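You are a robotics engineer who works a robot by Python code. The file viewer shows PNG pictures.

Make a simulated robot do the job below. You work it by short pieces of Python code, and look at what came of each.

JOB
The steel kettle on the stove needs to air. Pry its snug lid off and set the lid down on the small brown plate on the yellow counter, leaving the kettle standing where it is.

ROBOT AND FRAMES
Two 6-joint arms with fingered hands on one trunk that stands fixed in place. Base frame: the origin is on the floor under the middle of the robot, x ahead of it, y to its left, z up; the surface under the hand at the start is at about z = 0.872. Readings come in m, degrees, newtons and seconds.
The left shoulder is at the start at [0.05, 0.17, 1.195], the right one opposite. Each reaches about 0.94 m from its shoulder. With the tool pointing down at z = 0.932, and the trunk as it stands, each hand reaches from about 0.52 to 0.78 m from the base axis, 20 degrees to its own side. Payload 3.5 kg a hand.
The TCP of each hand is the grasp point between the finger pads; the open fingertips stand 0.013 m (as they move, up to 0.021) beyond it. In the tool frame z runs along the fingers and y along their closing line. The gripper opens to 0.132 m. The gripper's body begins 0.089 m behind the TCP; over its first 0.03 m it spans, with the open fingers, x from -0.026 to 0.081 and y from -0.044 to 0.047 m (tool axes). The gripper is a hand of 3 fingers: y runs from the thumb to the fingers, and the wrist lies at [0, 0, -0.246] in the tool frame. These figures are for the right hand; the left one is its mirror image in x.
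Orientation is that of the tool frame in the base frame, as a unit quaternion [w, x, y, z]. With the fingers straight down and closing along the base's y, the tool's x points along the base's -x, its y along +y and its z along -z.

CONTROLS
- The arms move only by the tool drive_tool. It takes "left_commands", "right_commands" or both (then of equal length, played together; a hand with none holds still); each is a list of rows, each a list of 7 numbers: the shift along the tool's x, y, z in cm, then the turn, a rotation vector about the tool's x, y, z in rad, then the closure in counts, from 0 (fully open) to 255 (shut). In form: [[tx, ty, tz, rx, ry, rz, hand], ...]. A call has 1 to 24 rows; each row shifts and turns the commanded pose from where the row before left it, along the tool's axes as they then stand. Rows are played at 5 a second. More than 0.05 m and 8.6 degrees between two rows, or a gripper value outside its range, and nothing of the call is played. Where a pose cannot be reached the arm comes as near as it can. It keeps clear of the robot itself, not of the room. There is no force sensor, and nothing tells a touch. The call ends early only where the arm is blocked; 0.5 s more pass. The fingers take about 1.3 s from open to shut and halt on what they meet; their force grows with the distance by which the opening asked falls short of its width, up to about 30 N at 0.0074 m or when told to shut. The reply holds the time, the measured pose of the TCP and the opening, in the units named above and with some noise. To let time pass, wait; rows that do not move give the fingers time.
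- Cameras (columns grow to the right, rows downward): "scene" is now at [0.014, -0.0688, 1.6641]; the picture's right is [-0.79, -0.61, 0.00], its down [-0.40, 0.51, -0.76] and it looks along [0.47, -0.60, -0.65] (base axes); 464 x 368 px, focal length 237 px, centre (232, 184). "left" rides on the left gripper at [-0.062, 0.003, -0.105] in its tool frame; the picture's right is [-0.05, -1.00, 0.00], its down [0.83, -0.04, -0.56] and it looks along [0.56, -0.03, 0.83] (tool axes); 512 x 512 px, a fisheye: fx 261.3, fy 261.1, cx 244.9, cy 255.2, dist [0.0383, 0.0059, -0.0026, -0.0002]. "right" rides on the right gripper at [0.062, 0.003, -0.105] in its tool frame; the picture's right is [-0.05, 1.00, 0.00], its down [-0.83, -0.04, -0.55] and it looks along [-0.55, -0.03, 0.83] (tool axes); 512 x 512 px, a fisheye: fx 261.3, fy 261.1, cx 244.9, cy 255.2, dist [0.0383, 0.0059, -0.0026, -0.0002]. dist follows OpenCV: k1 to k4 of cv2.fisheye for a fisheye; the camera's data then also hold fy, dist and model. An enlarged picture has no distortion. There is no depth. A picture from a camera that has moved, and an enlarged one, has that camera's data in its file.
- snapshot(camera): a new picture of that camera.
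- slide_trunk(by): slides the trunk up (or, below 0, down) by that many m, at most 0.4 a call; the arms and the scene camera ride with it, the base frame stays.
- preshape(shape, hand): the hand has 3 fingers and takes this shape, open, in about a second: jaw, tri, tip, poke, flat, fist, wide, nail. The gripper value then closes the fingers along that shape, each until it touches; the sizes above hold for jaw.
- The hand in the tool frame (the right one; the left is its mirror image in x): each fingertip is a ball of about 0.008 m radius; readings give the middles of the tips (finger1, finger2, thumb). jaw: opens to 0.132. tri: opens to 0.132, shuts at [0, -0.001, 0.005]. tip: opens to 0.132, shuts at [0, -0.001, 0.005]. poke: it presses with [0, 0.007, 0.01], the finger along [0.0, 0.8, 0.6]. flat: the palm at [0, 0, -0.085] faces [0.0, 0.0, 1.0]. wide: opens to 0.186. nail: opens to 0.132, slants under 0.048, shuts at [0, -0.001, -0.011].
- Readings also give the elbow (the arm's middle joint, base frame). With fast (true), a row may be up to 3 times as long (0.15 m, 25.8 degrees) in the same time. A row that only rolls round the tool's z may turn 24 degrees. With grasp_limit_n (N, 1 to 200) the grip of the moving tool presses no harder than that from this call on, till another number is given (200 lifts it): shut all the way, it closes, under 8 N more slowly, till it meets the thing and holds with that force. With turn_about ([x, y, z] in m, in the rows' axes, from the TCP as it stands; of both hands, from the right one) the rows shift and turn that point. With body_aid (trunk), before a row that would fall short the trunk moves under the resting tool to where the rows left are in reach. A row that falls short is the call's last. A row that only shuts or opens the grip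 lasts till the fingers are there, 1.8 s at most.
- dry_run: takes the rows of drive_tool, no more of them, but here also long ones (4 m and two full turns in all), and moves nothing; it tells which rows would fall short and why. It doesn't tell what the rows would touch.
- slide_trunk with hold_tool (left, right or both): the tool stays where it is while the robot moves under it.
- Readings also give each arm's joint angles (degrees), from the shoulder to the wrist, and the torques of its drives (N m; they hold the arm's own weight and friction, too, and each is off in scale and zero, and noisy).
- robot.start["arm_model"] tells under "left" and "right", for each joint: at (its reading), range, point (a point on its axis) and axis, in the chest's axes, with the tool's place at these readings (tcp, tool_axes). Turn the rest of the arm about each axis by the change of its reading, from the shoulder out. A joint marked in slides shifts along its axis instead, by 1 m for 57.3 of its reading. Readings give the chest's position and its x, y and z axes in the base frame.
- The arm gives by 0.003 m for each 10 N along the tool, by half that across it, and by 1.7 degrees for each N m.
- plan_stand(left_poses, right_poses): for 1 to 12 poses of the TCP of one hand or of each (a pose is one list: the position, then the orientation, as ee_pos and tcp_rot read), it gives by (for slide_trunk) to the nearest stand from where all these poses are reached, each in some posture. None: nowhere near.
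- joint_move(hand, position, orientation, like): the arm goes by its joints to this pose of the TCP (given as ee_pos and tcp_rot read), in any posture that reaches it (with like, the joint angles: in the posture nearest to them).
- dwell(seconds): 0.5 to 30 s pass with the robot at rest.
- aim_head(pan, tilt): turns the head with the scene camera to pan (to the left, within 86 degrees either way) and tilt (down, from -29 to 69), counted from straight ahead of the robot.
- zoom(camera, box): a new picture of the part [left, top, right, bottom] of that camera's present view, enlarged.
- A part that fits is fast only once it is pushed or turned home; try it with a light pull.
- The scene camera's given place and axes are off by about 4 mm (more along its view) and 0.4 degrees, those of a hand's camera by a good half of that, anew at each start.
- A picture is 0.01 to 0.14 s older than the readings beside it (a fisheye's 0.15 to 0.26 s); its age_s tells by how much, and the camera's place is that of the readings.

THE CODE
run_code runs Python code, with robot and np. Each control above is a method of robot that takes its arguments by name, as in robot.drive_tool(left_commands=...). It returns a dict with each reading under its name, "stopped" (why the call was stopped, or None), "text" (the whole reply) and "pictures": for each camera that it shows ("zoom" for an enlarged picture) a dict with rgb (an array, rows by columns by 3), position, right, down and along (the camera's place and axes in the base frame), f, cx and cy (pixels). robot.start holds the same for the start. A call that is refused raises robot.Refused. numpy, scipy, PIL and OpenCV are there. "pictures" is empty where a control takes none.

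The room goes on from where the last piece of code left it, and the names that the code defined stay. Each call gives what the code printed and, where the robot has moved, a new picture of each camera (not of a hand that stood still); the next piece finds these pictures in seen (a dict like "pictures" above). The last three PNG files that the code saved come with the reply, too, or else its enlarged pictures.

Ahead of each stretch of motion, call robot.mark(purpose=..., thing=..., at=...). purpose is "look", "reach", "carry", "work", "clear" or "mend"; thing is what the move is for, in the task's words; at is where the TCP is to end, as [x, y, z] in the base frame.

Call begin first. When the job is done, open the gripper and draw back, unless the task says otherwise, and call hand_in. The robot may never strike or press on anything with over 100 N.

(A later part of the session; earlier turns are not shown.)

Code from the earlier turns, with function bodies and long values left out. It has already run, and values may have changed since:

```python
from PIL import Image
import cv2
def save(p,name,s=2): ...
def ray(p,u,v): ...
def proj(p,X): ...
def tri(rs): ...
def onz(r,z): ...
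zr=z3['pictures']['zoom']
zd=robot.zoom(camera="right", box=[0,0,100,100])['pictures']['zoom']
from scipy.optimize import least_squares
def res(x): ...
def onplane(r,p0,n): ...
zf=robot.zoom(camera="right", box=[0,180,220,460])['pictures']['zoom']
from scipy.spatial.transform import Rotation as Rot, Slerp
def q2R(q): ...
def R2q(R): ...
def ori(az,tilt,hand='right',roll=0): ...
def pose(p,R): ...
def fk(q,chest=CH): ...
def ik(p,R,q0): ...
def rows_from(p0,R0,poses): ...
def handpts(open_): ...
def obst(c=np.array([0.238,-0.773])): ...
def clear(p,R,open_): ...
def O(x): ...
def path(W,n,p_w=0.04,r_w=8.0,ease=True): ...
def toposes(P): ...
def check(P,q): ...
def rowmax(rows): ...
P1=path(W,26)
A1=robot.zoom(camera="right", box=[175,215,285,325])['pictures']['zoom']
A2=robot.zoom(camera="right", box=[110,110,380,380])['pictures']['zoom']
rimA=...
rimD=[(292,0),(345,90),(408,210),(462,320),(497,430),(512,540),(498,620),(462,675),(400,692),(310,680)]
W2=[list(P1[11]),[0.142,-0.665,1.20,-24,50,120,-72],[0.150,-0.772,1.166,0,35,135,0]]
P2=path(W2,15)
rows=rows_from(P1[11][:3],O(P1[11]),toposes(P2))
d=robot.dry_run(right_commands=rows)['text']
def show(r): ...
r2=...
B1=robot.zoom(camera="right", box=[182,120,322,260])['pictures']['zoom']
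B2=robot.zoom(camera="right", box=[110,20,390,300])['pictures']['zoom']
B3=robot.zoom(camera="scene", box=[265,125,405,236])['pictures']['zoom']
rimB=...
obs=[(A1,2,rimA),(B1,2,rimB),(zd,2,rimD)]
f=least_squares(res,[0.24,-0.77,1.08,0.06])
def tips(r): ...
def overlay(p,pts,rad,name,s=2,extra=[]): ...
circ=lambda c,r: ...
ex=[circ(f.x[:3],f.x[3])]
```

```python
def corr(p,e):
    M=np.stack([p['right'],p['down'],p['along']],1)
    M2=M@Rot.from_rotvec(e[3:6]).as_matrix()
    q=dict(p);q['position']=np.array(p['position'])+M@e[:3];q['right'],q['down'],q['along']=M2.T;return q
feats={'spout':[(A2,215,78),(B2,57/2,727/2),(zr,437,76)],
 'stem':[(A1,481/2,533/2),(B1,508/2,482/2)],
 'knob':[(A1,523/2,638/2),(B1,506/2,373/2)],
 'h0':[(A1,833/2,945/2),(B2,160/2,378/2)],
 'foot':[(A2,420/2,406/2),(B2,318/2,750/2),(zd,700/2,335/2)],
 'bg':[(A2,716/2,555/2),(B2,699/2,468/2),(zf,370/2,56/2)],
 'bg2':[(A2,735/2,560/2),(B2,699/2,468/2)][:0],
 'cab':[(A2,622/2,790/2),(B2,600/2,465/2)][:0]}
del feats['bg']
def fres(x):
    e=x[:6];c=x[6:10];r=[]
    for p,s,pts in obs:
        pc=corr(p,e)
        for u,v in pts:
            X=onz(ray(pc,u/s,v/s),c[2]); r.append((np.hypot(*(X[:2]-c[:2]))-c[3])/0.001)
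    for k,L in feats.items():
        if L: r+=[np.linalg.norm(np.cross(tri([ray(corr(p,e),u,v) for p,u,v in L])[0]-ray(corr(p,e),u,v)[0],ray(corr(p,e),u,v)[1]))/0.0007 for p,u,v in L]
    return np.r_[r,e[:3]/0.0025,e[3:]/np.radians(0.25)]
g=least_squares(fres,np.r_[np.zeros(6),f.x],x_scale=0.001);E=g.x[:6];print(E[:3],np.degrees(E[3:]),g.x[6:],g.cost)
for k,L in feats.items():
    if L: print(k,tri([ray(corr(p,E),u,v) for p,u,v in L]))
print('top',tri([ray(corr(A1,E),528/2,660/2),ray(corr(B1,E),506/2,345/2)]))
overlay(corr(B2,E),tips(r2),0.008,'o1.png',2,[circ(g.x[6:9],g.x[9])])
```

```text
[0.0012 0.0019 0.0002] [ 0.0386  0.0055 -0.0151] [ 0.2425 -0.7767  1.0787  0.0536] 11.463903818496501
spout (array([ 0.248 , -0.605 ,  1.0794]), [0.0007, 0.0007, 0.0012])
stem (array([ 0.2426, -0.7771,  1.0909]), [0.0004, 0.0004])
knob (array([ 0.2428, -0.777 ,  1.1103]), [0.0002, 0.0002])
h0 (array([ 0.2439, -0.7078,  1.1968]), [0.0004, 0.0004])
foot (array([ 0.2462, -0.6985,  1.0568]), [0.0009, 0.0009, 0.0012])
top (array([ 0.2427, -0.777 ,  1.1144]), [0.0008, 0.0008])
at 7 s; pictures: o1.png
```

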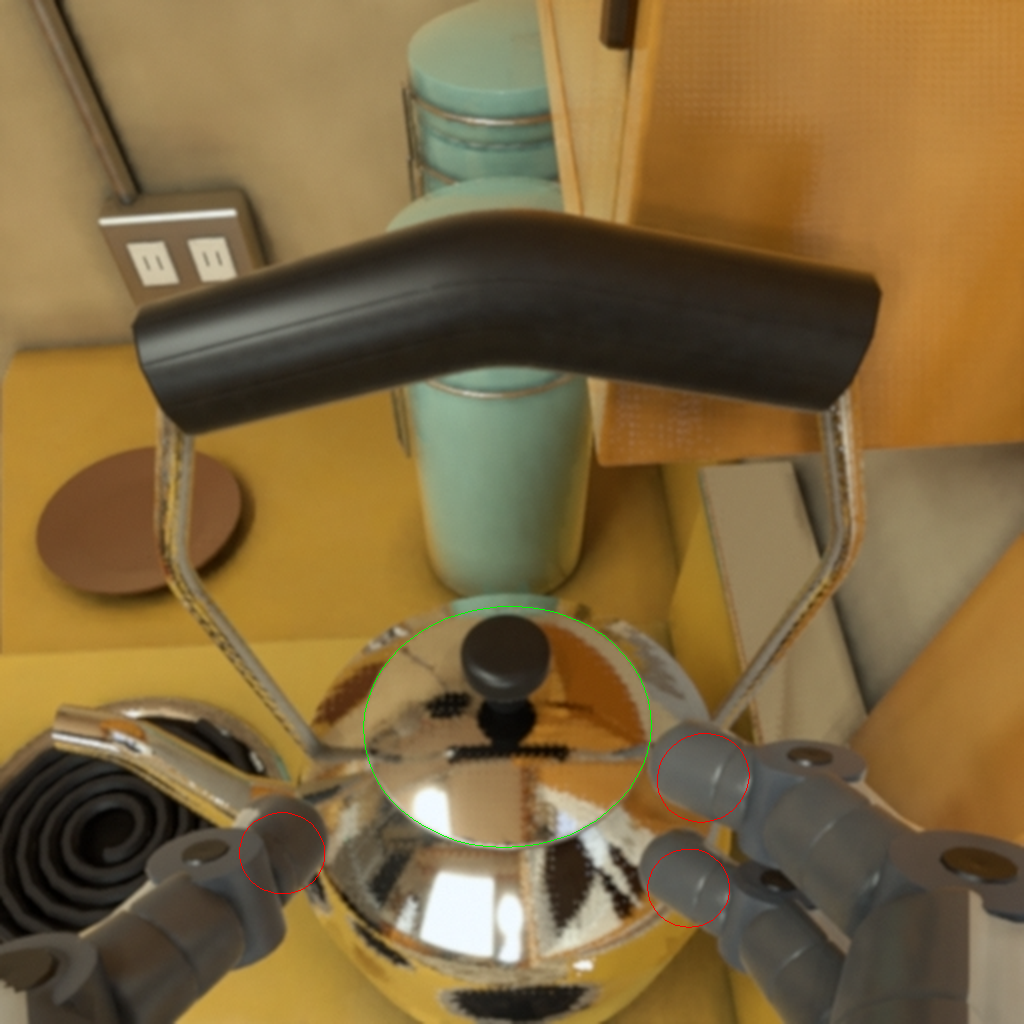

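```python
KN=np.array([0.2428,-0.777,1.110])
OB=obst(np.array([0.2428,-0.777]));OB[:,2]+=0.005
def cur(r): return np.array(r['right_ee_pos']),q2R(r['right_tcp_rot'])
G=np.array([0.2395,-0.777,1.1125]);TILT=37
p,R=cur(r2)
fr=[0.12,0.34,0.58,0.79,0.93,1.0]
P3=[np.array([*(p+(G-p)*s),0,35+(TILT-35)*s,135+(158-135)*s,0]) for s in fr]
check(P3,r2['right_joint angles'])
rows=rows_from(p,R,toposes(P3));print(rowmax(rows))
r3=robot.drive_tool(right_commands=rows);show(r3)
C1=robot.zoom(camera="right", box=[160,150,340,330])['pictures']['zoom']
C3=robot.zoom(camera="scene", box=[262,140,352,211])['pictures']['zoom']
overlay(corr(C1,E),tips(r3),0.008,'o1.png',2,[circ(KN,0.0148),circ(g.x[6:9],g.x[9])]);save(C3,'c3.png',2.5)
print(tips(r3))
```

```text
[  0.158  -0.772   1.16    0.     35.24  137.76    0.   ] [  99.  100.   11.   56. -103.    3.] (0.061, 0.09)
[  0.178  -0.773   1.148   0.     35.68  142.82    0.   ] [  97.   99.   11.   55. -101.    3.] (0.051, 0.071)
[  0.2    -0.775   1.135   0.     36.16  148.34    0.   ] [ 95.  98.  11.  54. -98.   4.] (0.045, 0.053)
[  0.22   -0.776   1.124   0.     36.58  153.17    0.   ] [ 93.  97.  11.  54. -96.   4.] (0.041, 0.043)
[  0.233  -0.777   1.116   0.     36.86  156.39    0.   ] [ 91.  96.  11.  53. -95.   4.] (0.029, 0.04)
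[  0.24   -0.777   1.112   0.     37.    158.      0.   ] [ 91.  96.  11.  53. -94.   5.] (0.022, 0.039)
(np.float64(2.588475381377998), np.float64(0.47999999999998955))
None 8.7 [0.2414, -0.777, 1.1147] [0.0, 0.894, 0.002, 0.448] 0.0496 
 tips [[0.0117, 0.0333, 0.0051], [-0.0121, 0.0336, 0.0046], [-0.0004, -0.0341, 0.0043]] 
 q [90.6, 96.4, 0.0, 10.9, 53.5, -94.4, 4.6] 
 tq [0.0, 14.1, -0.45, 2.42, 0.91, 0.08, 0.01] [0.0005, -0.0, 1.1945]
[[ 0.2526 -0.8102  1.1211]
 [ 0.238  -0.8106  1.1023]
 [ 0.2445 -0.7429  1.1117]]
at 9 s; pictures: scene, right, o1.png, c3.png
```

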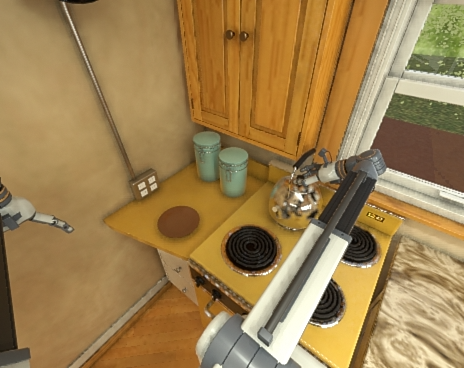

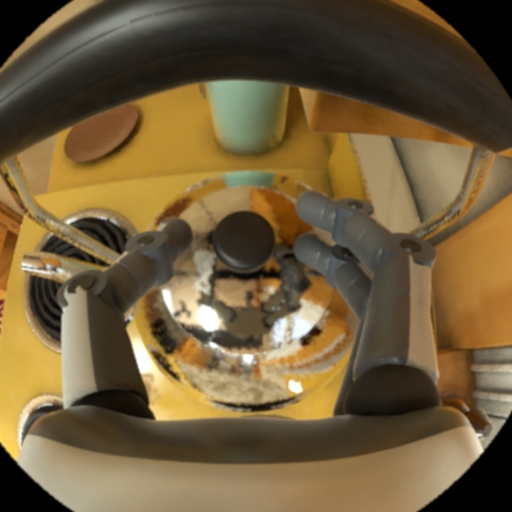

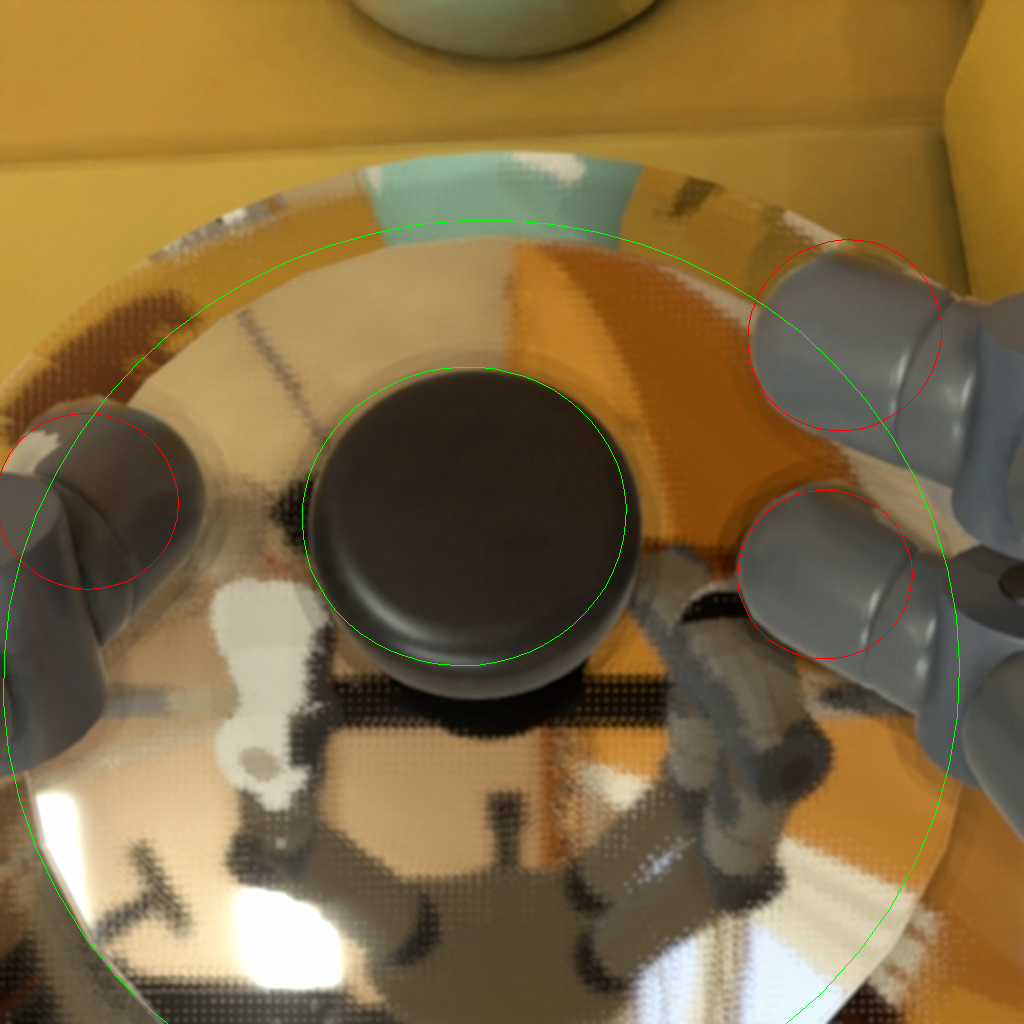

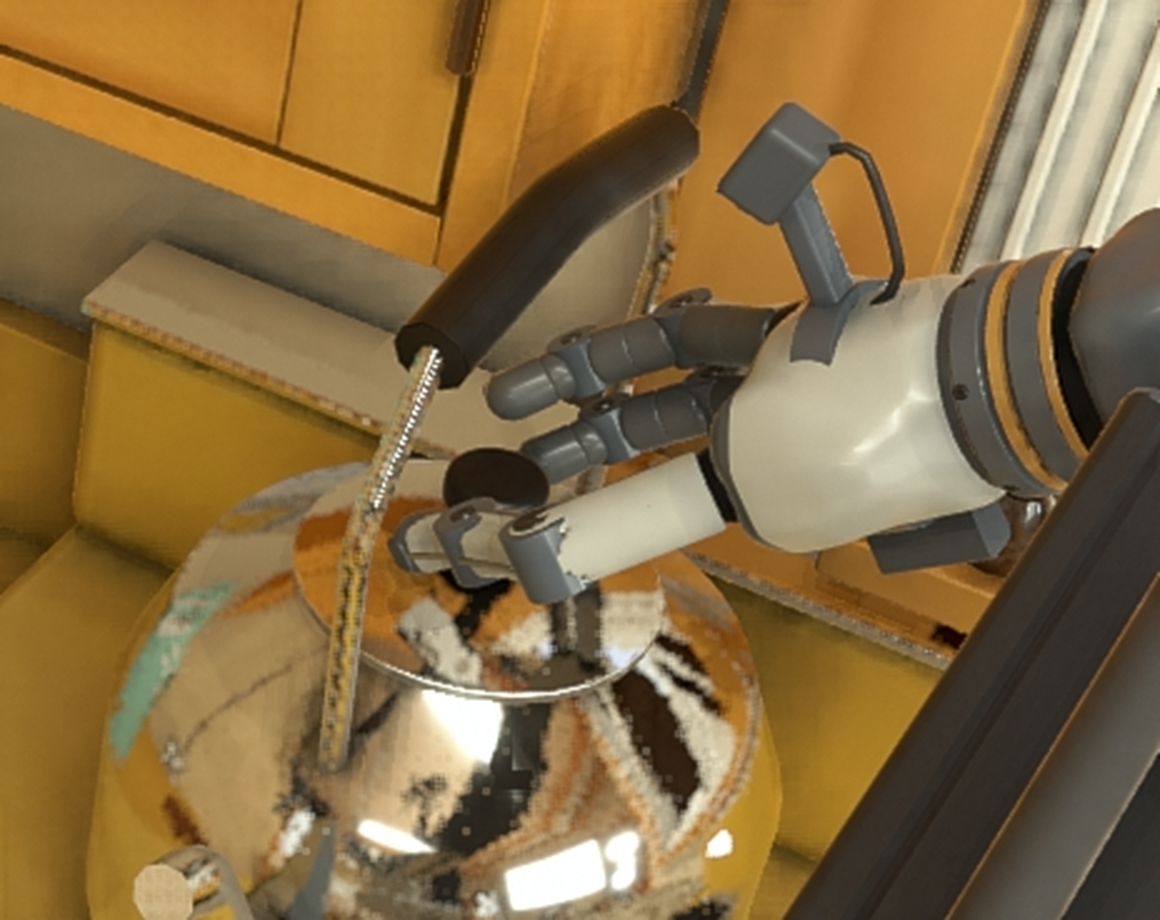

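```python
s=robot.snapshot(camera="right");print(s['text'])
print(C1['position'],B1['position'])
print('knob mid',tri([ray(corr(A1,E),523/2,638/2),ray(corr(B1,E),506/2,373/2),ray(corr(C1,E),475/2,533/2)]))
print(onz(ray(corr(C1,E),475/2,533/2),1.110))
for uv in [(308,533),(642,533)]: print(onz(ray(corr(C1,E),uv[0]/2,uv[1]/2),1.112))
```

```text
taken
[ 0.1948 -0.7806  1.2251] [ 0.099  -0.7734  1.2776]
knob mid (array([ 0.2421, -0.7775,  1.11  ]), [0.0006, 0.001, 0.0015])
[ 0.2405 -0.778   1.11  ]
[ 0.2404 -0.7631  1.112 ]
[ 0.239  -0.7929  1.112 ]
at 9 s; pictures: none, as the robot has not moved
```

```python
Rg=ori(0,TILT)
def wrow(dp,R,grip,dR=None):
    t=R.inv().apply(np.array(dp))*100
    r=np.zeros(3) if dR is None else R.inv().apply(np.array(dR))
    return [*map(float,t),*map(float,r),float(grip)]
rows=[wrow([-0.0015,-0.0005,-0.0035],Rg,168),wrow([0,0,0],Rg,255)]
r4=robot.drive_tool(right_commands=rows);show(r4)
D1=robot.zoom(camera="right", box=[160,150,340,330])['pictures']['zoom']
D3=robot.zoom(camera="scene", box=[255,140,375,235])['pictures']['zoom']
overlay(corr(D1,E),tips(r4),0.008,'o1.png',2,[circ(KN,0.0148),circ(g.x[6:9],g.x[9])]);save(D3,'d3.png',2.5)
print(tips(r4))
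```

```text
None 10.2 [0.2401, -0.7786, 1.1123] [0.003, 0.894, 0.003, 0.448] 0.0292 
 tips [[0.0119, 0.0156, 0.0057], [-0.0109, 0.0306, 0.0054], [0.0002, -0.0245, 0.0047]] 
 q [90.7, 96.2, 0.0, 10.9, 53.5, -94.1, 4.1] 
 tq [-0.91, 10.99, -0.17, -0.63, -0.11, -0.87, 0.19] [0.0004, -0.0, 1.1945]
[[ 0.2518 -0.7941  1.1185]
 [ 0.238  -0.8093  1.1006]
 [ 0.2439 -0.7541  1.1094]]
at 10 s; pictures: scene, right, o1.png, d3.png
```

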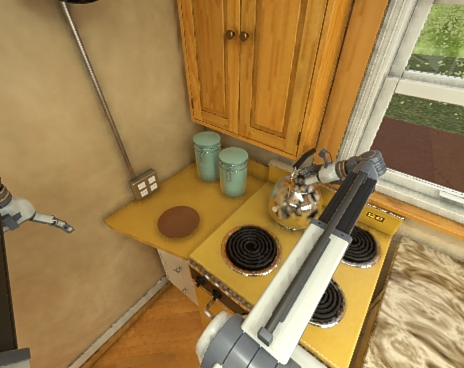

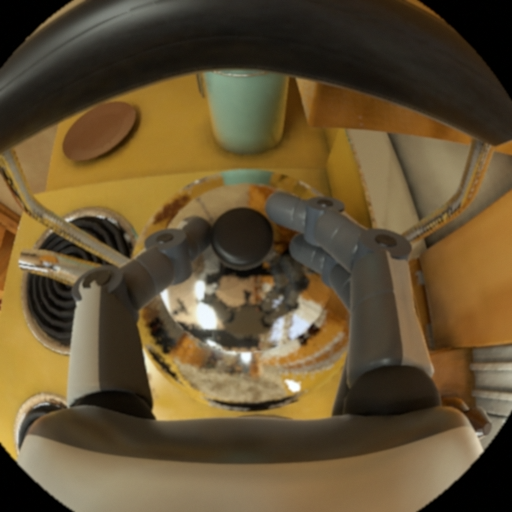

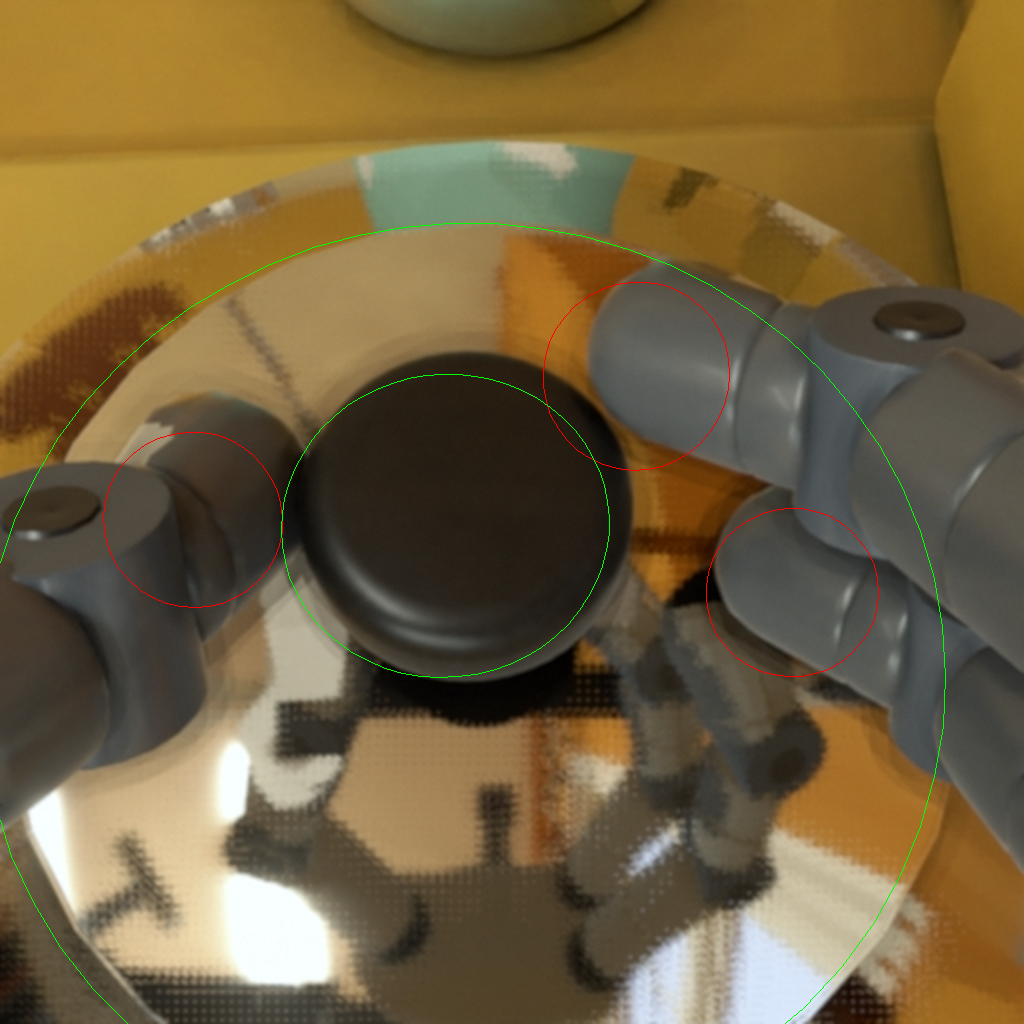

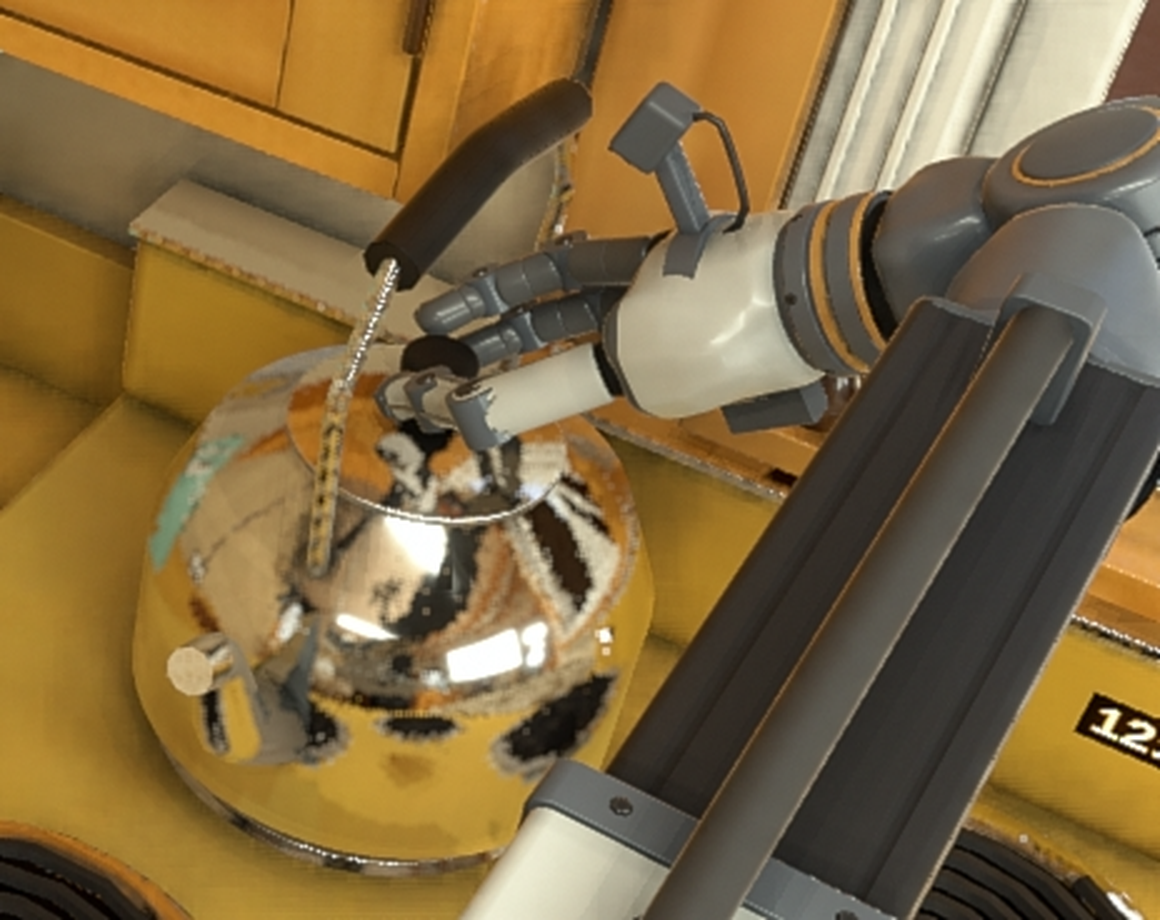

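```python
D1=robot.zoom(camera="right", box=[180,170,340,330])['pictures']['zoom']
D4=robot.zoom(camera="scene", box=[280,160,330,200])['pictures']['zoom']
overlay(corr(D1,E),tips(r4),0.008,'o1.png',2,[circ(KN,0.0148),circ(g.x[6:9],g.x[9])]);save(D4,'d4.png',2.5)
print(D1['position'],D1['age_s'])
```

```text
[ 0.1964 -0.7814  1.224 ] 0.191
at 10 s; pictures: o1.png, d4.png
```

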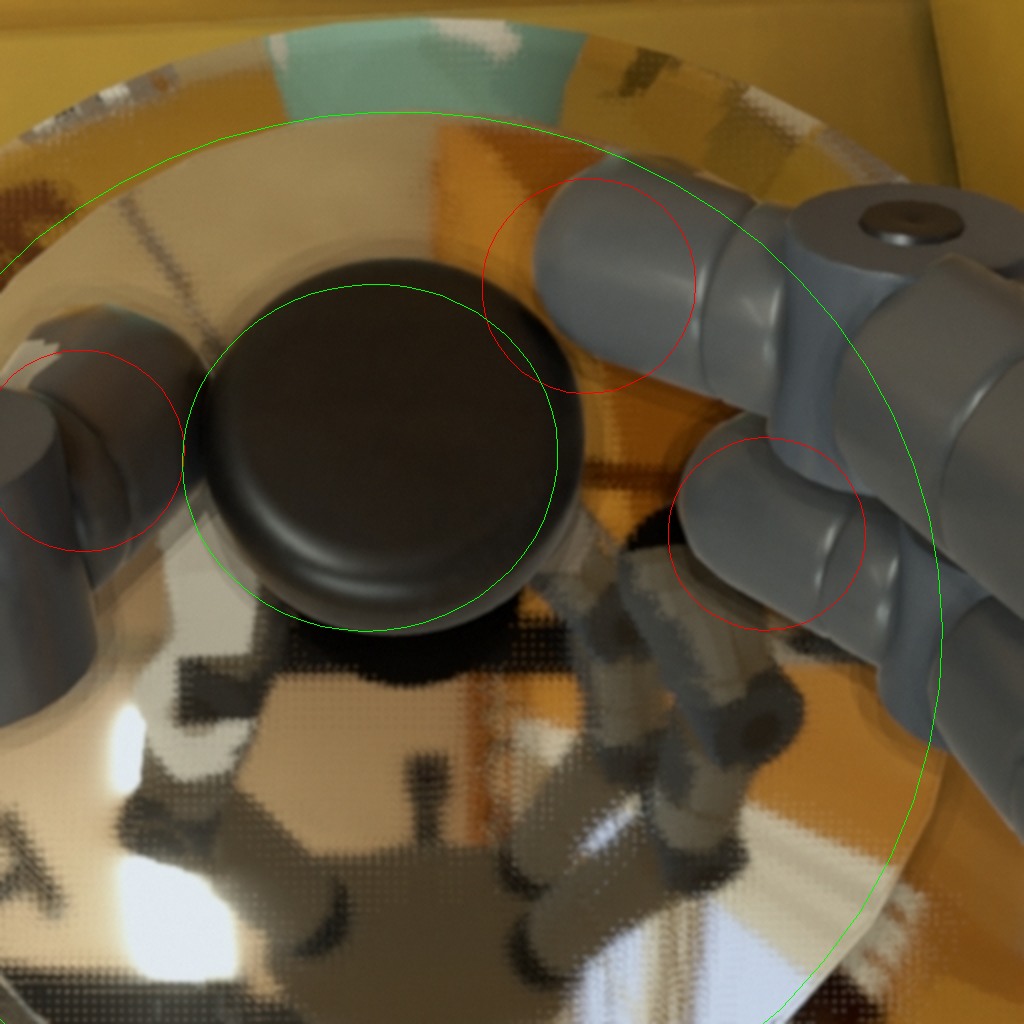

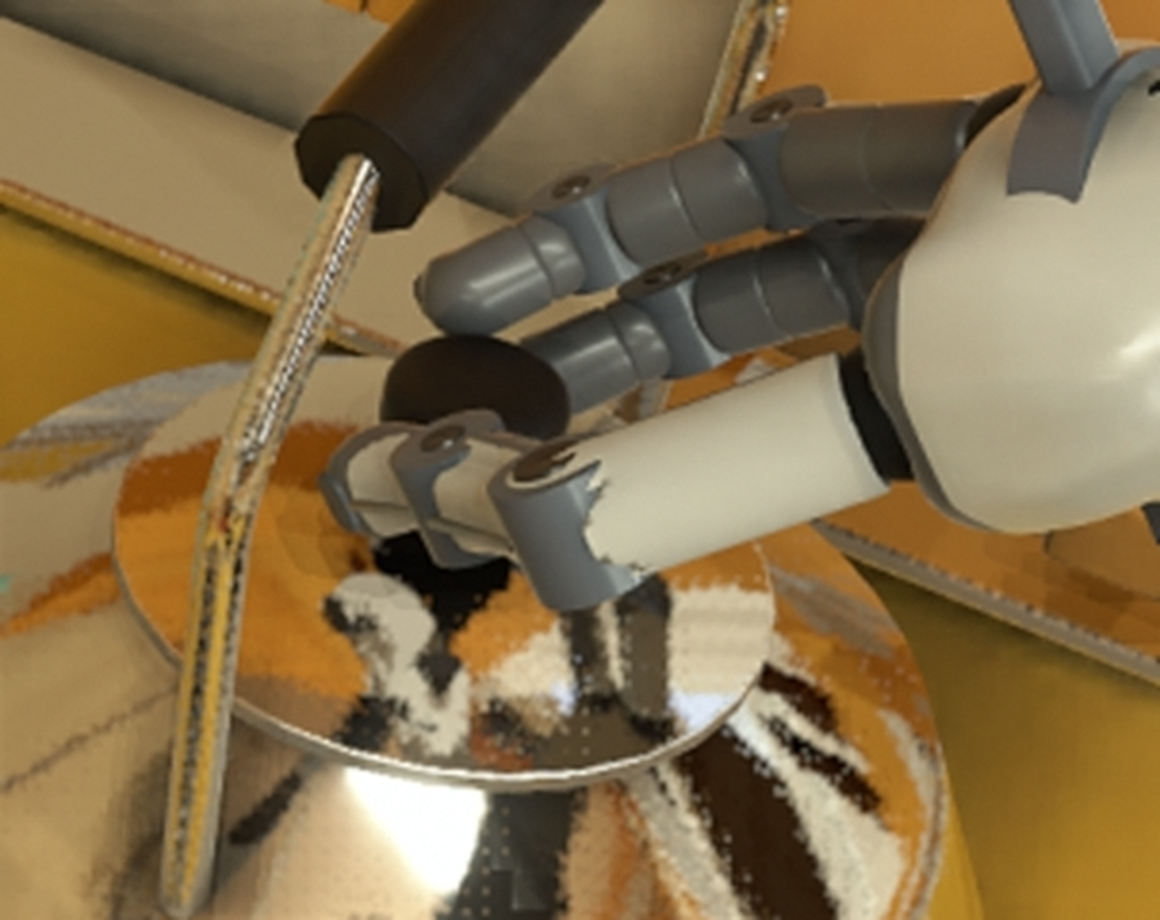

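```python
robot.mark(purpose="work",thing="kettle lid",at=[0.241,-0.778,1.14])
rows=[wrow([0,0,0.0015],Rg,255),wrow([0,0,0.0015],Rg,255)]
r5=robot.drive_tool(right_commands=rows);show(r5)
F1=robot.zoom(camera="right", box=[160,150,340,330])['pictures']['zoom']
F3=robot.zoom(camera="scene", box=[255,140,375,235])['pictures']['zoom']
overlay(corr(F1,E),tips(r5),0.008,'o1.png',2,[circ(KN,0.0148),circ(g.x[6:9],g.x[9])]);save(F3,'d3.png',2.5)
print(tips(r5))
```

```text
None 11.1 [0.2414, -0.777, 1.1138] [0.0, 0.894, 0.002, 0.448] 0.019 
 tips [[0.012, -0.0038, -0.002], [-0.0119, 0.0217, 0.0023], [0.0, -0.0106, -0.0003]] 
 q [90.7, 96.4, 0.0, 10.9, 53.4, -94.4, 4.4] 
 tq [1.46, 12.59, -0.09, 4.9, 0.34, 0.51, 0.04] [0.0007, 0.0005, 1.1944]
[[ 0.247  -0.7732  1.1246]
 [ 0.2362 -0.7987  1.1029]
 [ 0.2411 -0.7664  1.114 ]]
at 11 s; pictures: scene, right, o1.png, d3.png
```

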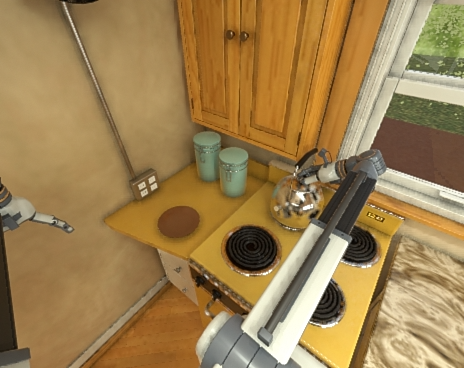

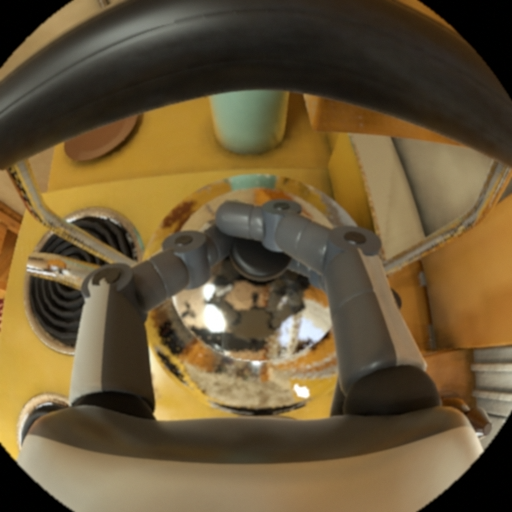

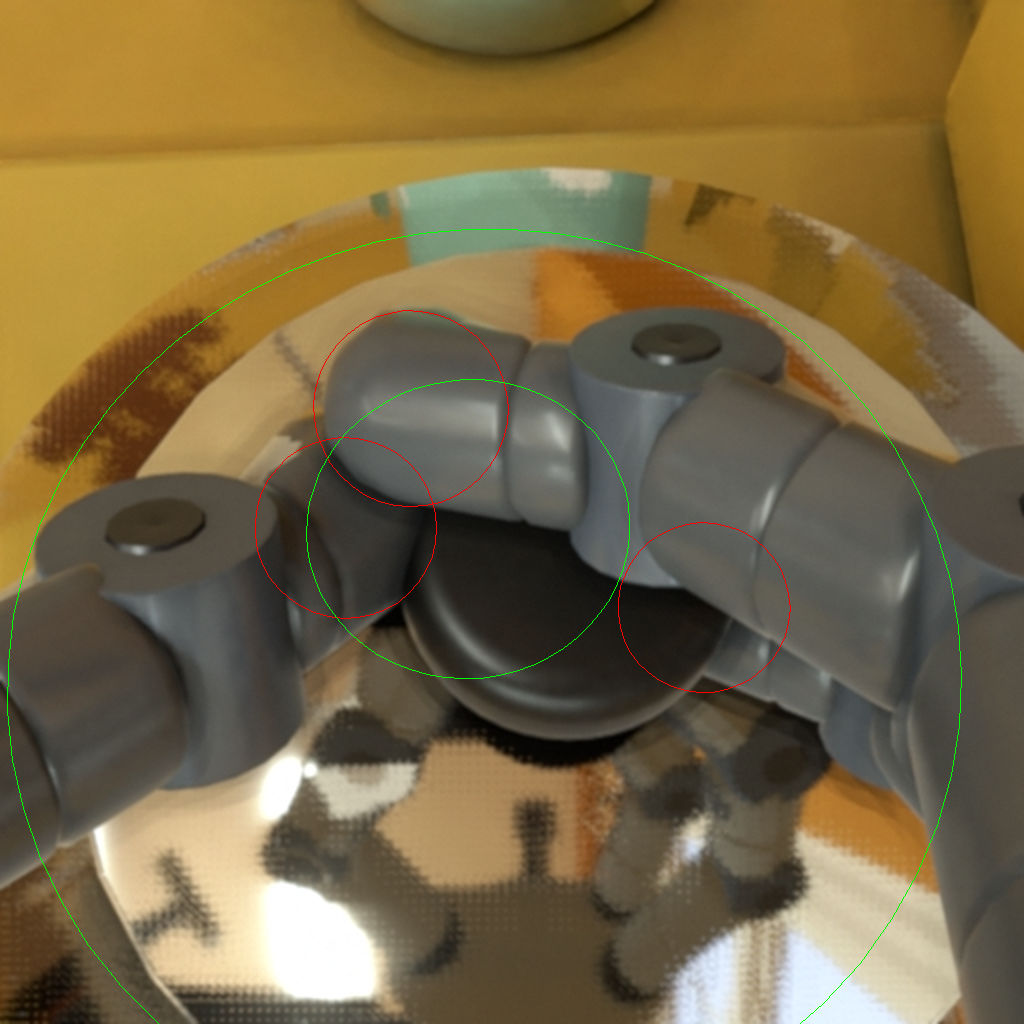

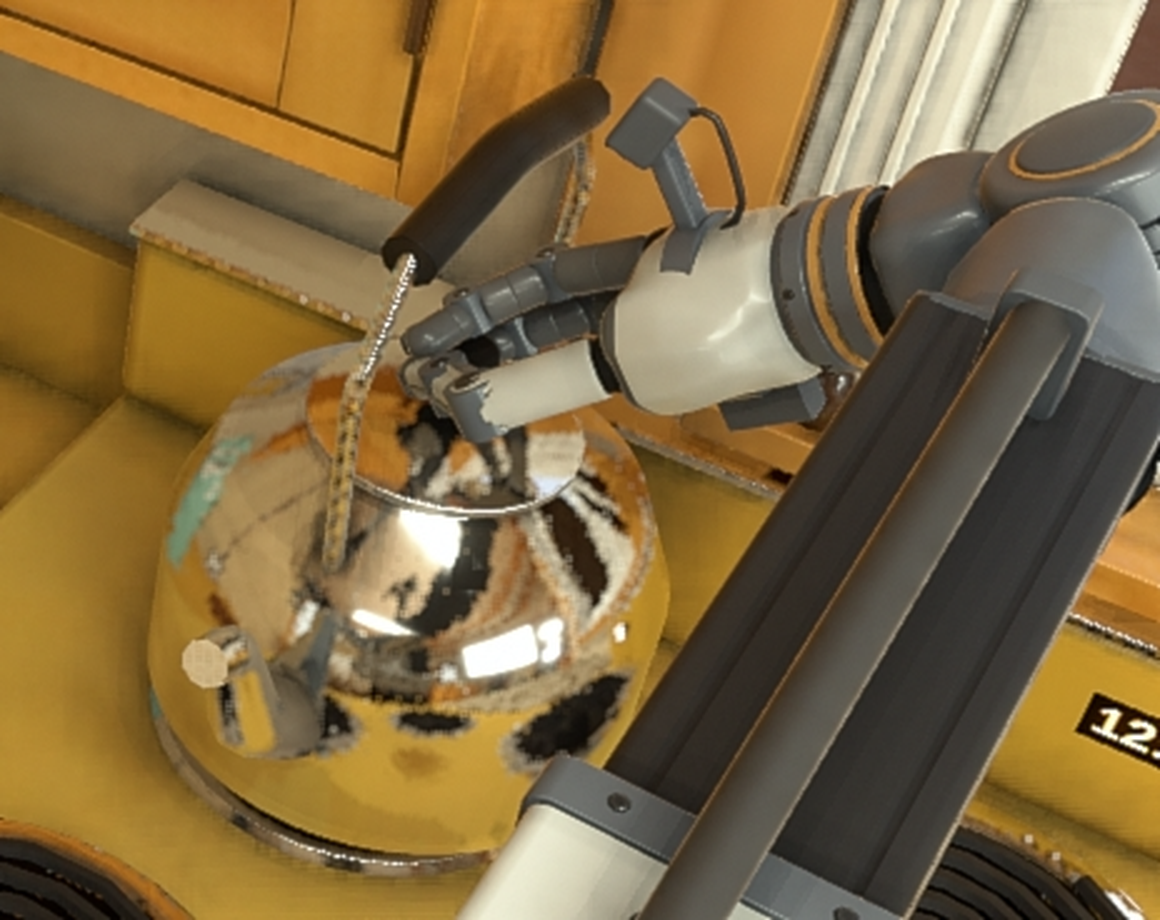

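```python
F2=robot.zoom(camera="right", box=[130,160,370,400])['pictures']['zoom']
F4=robot.zoom(camera="scene", box=[262,195,332,245])['pictures']['zoom']
save(F2,'f2.png',2);save(F4,'f4.png',2.5)
F5=robot.zoom(camera="left", box=[450,270,512,380])['pictures']['zoom']
save(F5,'f5.png',2)
```

```text
at 11 s; pictures: f2.png, f4.png, f5.png
```

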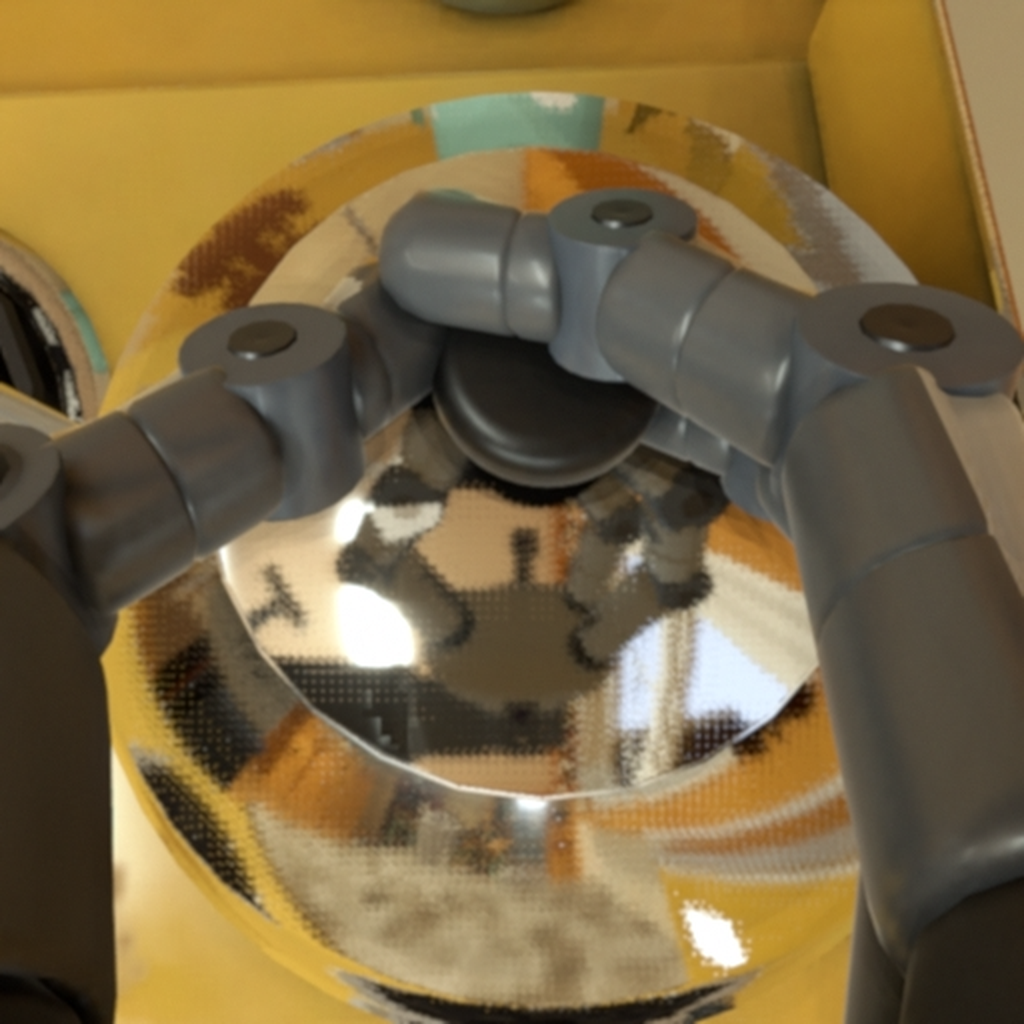

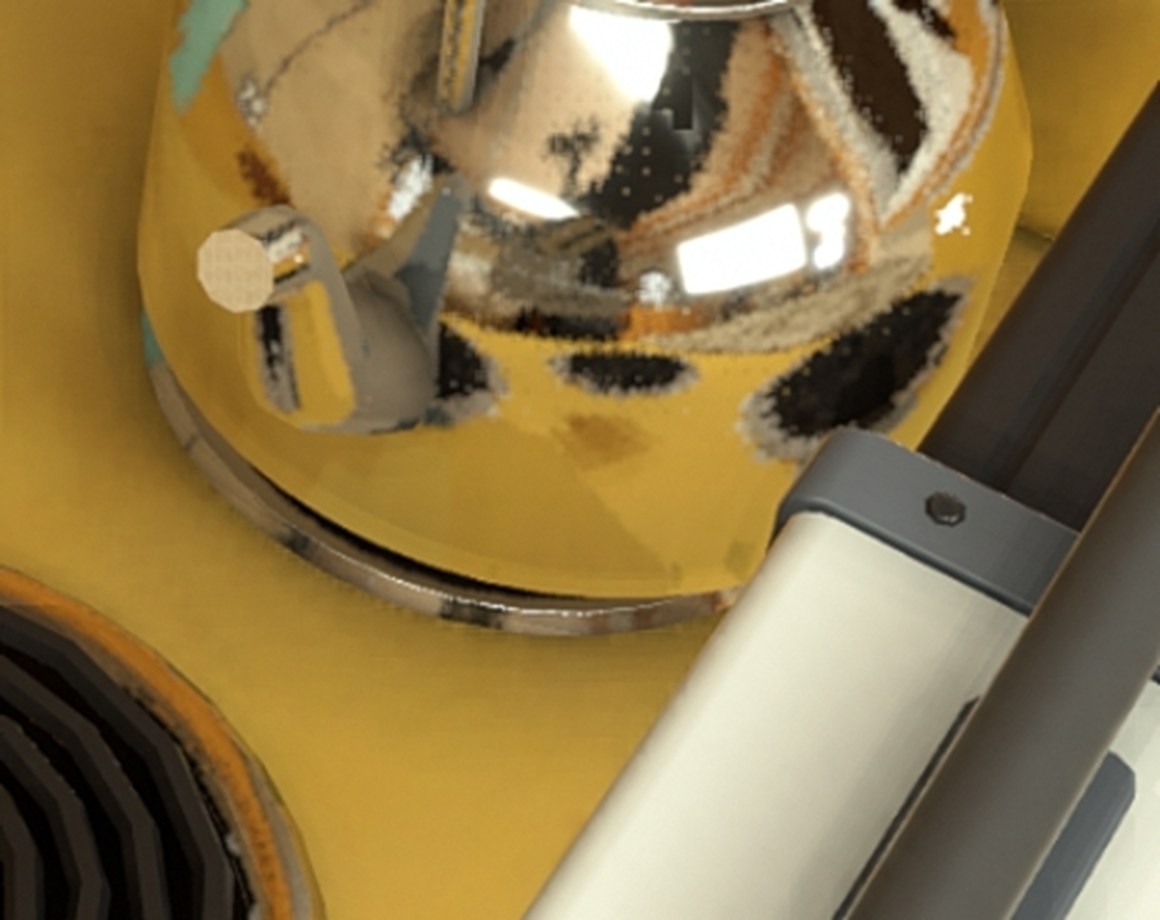

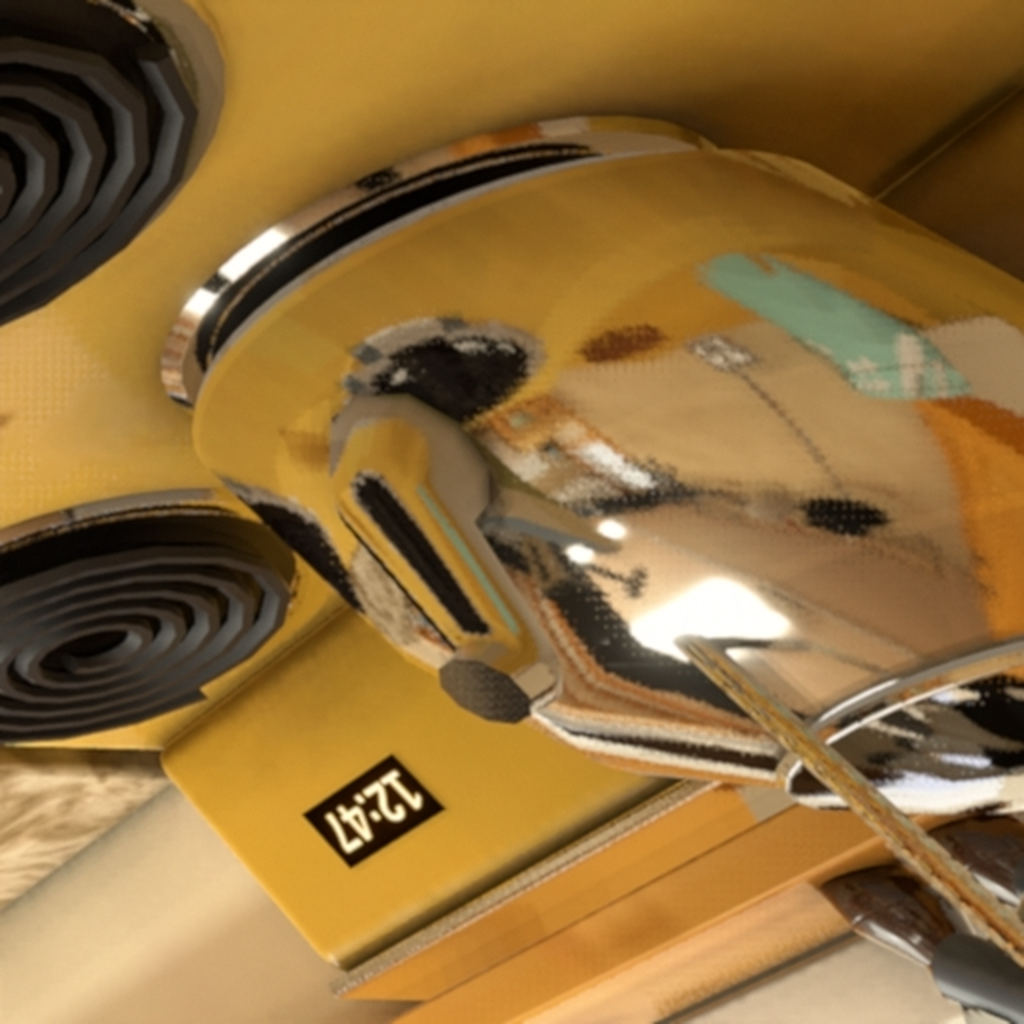

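```python
def fitrim(p,pts,x0,s=2,rad=0.0536,tilt=True):
    def f(x):
        n=np.array([x[3],x[4],1.]);n/=np.linalg.norm(n)
        r=[np.linalg.norm(onplane(ray(p,u/s,v/s),x[:3],n)-x[:3])-rad for u,v in pts]
        return np.r_[np.array(r)/0.0003,x[3:]/(0.3 if tilt else 1e-4)]
    o=least_squares(f,np.r_[x0,0,0]);return o.x[:3],np.degrees(o.x[3:]),o.cost
rimF=[(222,555),(238,605),(268,658),(315,710),(380,755),(455,787),(540,797),(620,791),(700,765),(765,725),(815,665),(255,297),(300,243),(360,196),(435,160),(525,148),(600,153),(680,180),(750,222),(810,280)]
print(fitrim(corr(F2,E),rimF,[0.238,-0.785,1.08]),fitrim(corr(F2,E),rimF,[0.238,-0.785,1.08],tilt=False))
print('knob',onz(ray(corr(F2,E),545/2,385/2),1.110))
rows=[wrow([0,0,0.002],Rg,255)]*4
r6=robot.drive_tool(right_commands=rows);show(r6)
H2=robot.zoom(camera="right", box=[130,160,370,400])['pictures']['zoom']
H3=robot.zoom(camera="scene", box=[255,140,375,235])['pictures']['zoom']
H5=robot.zoom(camera="left", box=[450,270,512,380])['pictures']['zoom']
save(H2,'f2.png',2);save(H3,'d3.png',2.5);save(H5,'f5.png',2)
```

```text
(array([ 0.2378, -0.7859,  1.0798]), array([-1.4101, -2.9974]), np.float64(4.977009934840057)) (array([ 0.2381, -0.7849,  1.0802]), array([-0.0001, -0.0003]), np.float64(17.885181241251555))
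knob [ 0.2357 -0.7856  1.11  ]
None 12.4 [0.2391, -0.7769, 1.1207] [0.0, 0.895, 0.001, 0.447] 0.0138 
 tips [[0.0119, -0.0039, -0.0014], [-0.0117, 0.0216, 0.0039], [0.0006, -0.0115, 0.0021]] 
 q [90.7, 97.1, 0.0, 11.0, 53.4, -95.0, 5.1] 
 tq [0.0, 14.0, -0.34, 3.25, 1.01, 0.03, 0.04] [0.0005, -0.0001, 1.1944]
at 12 s; pictures: scene, right, f2.png, d3.png, f5.png
```

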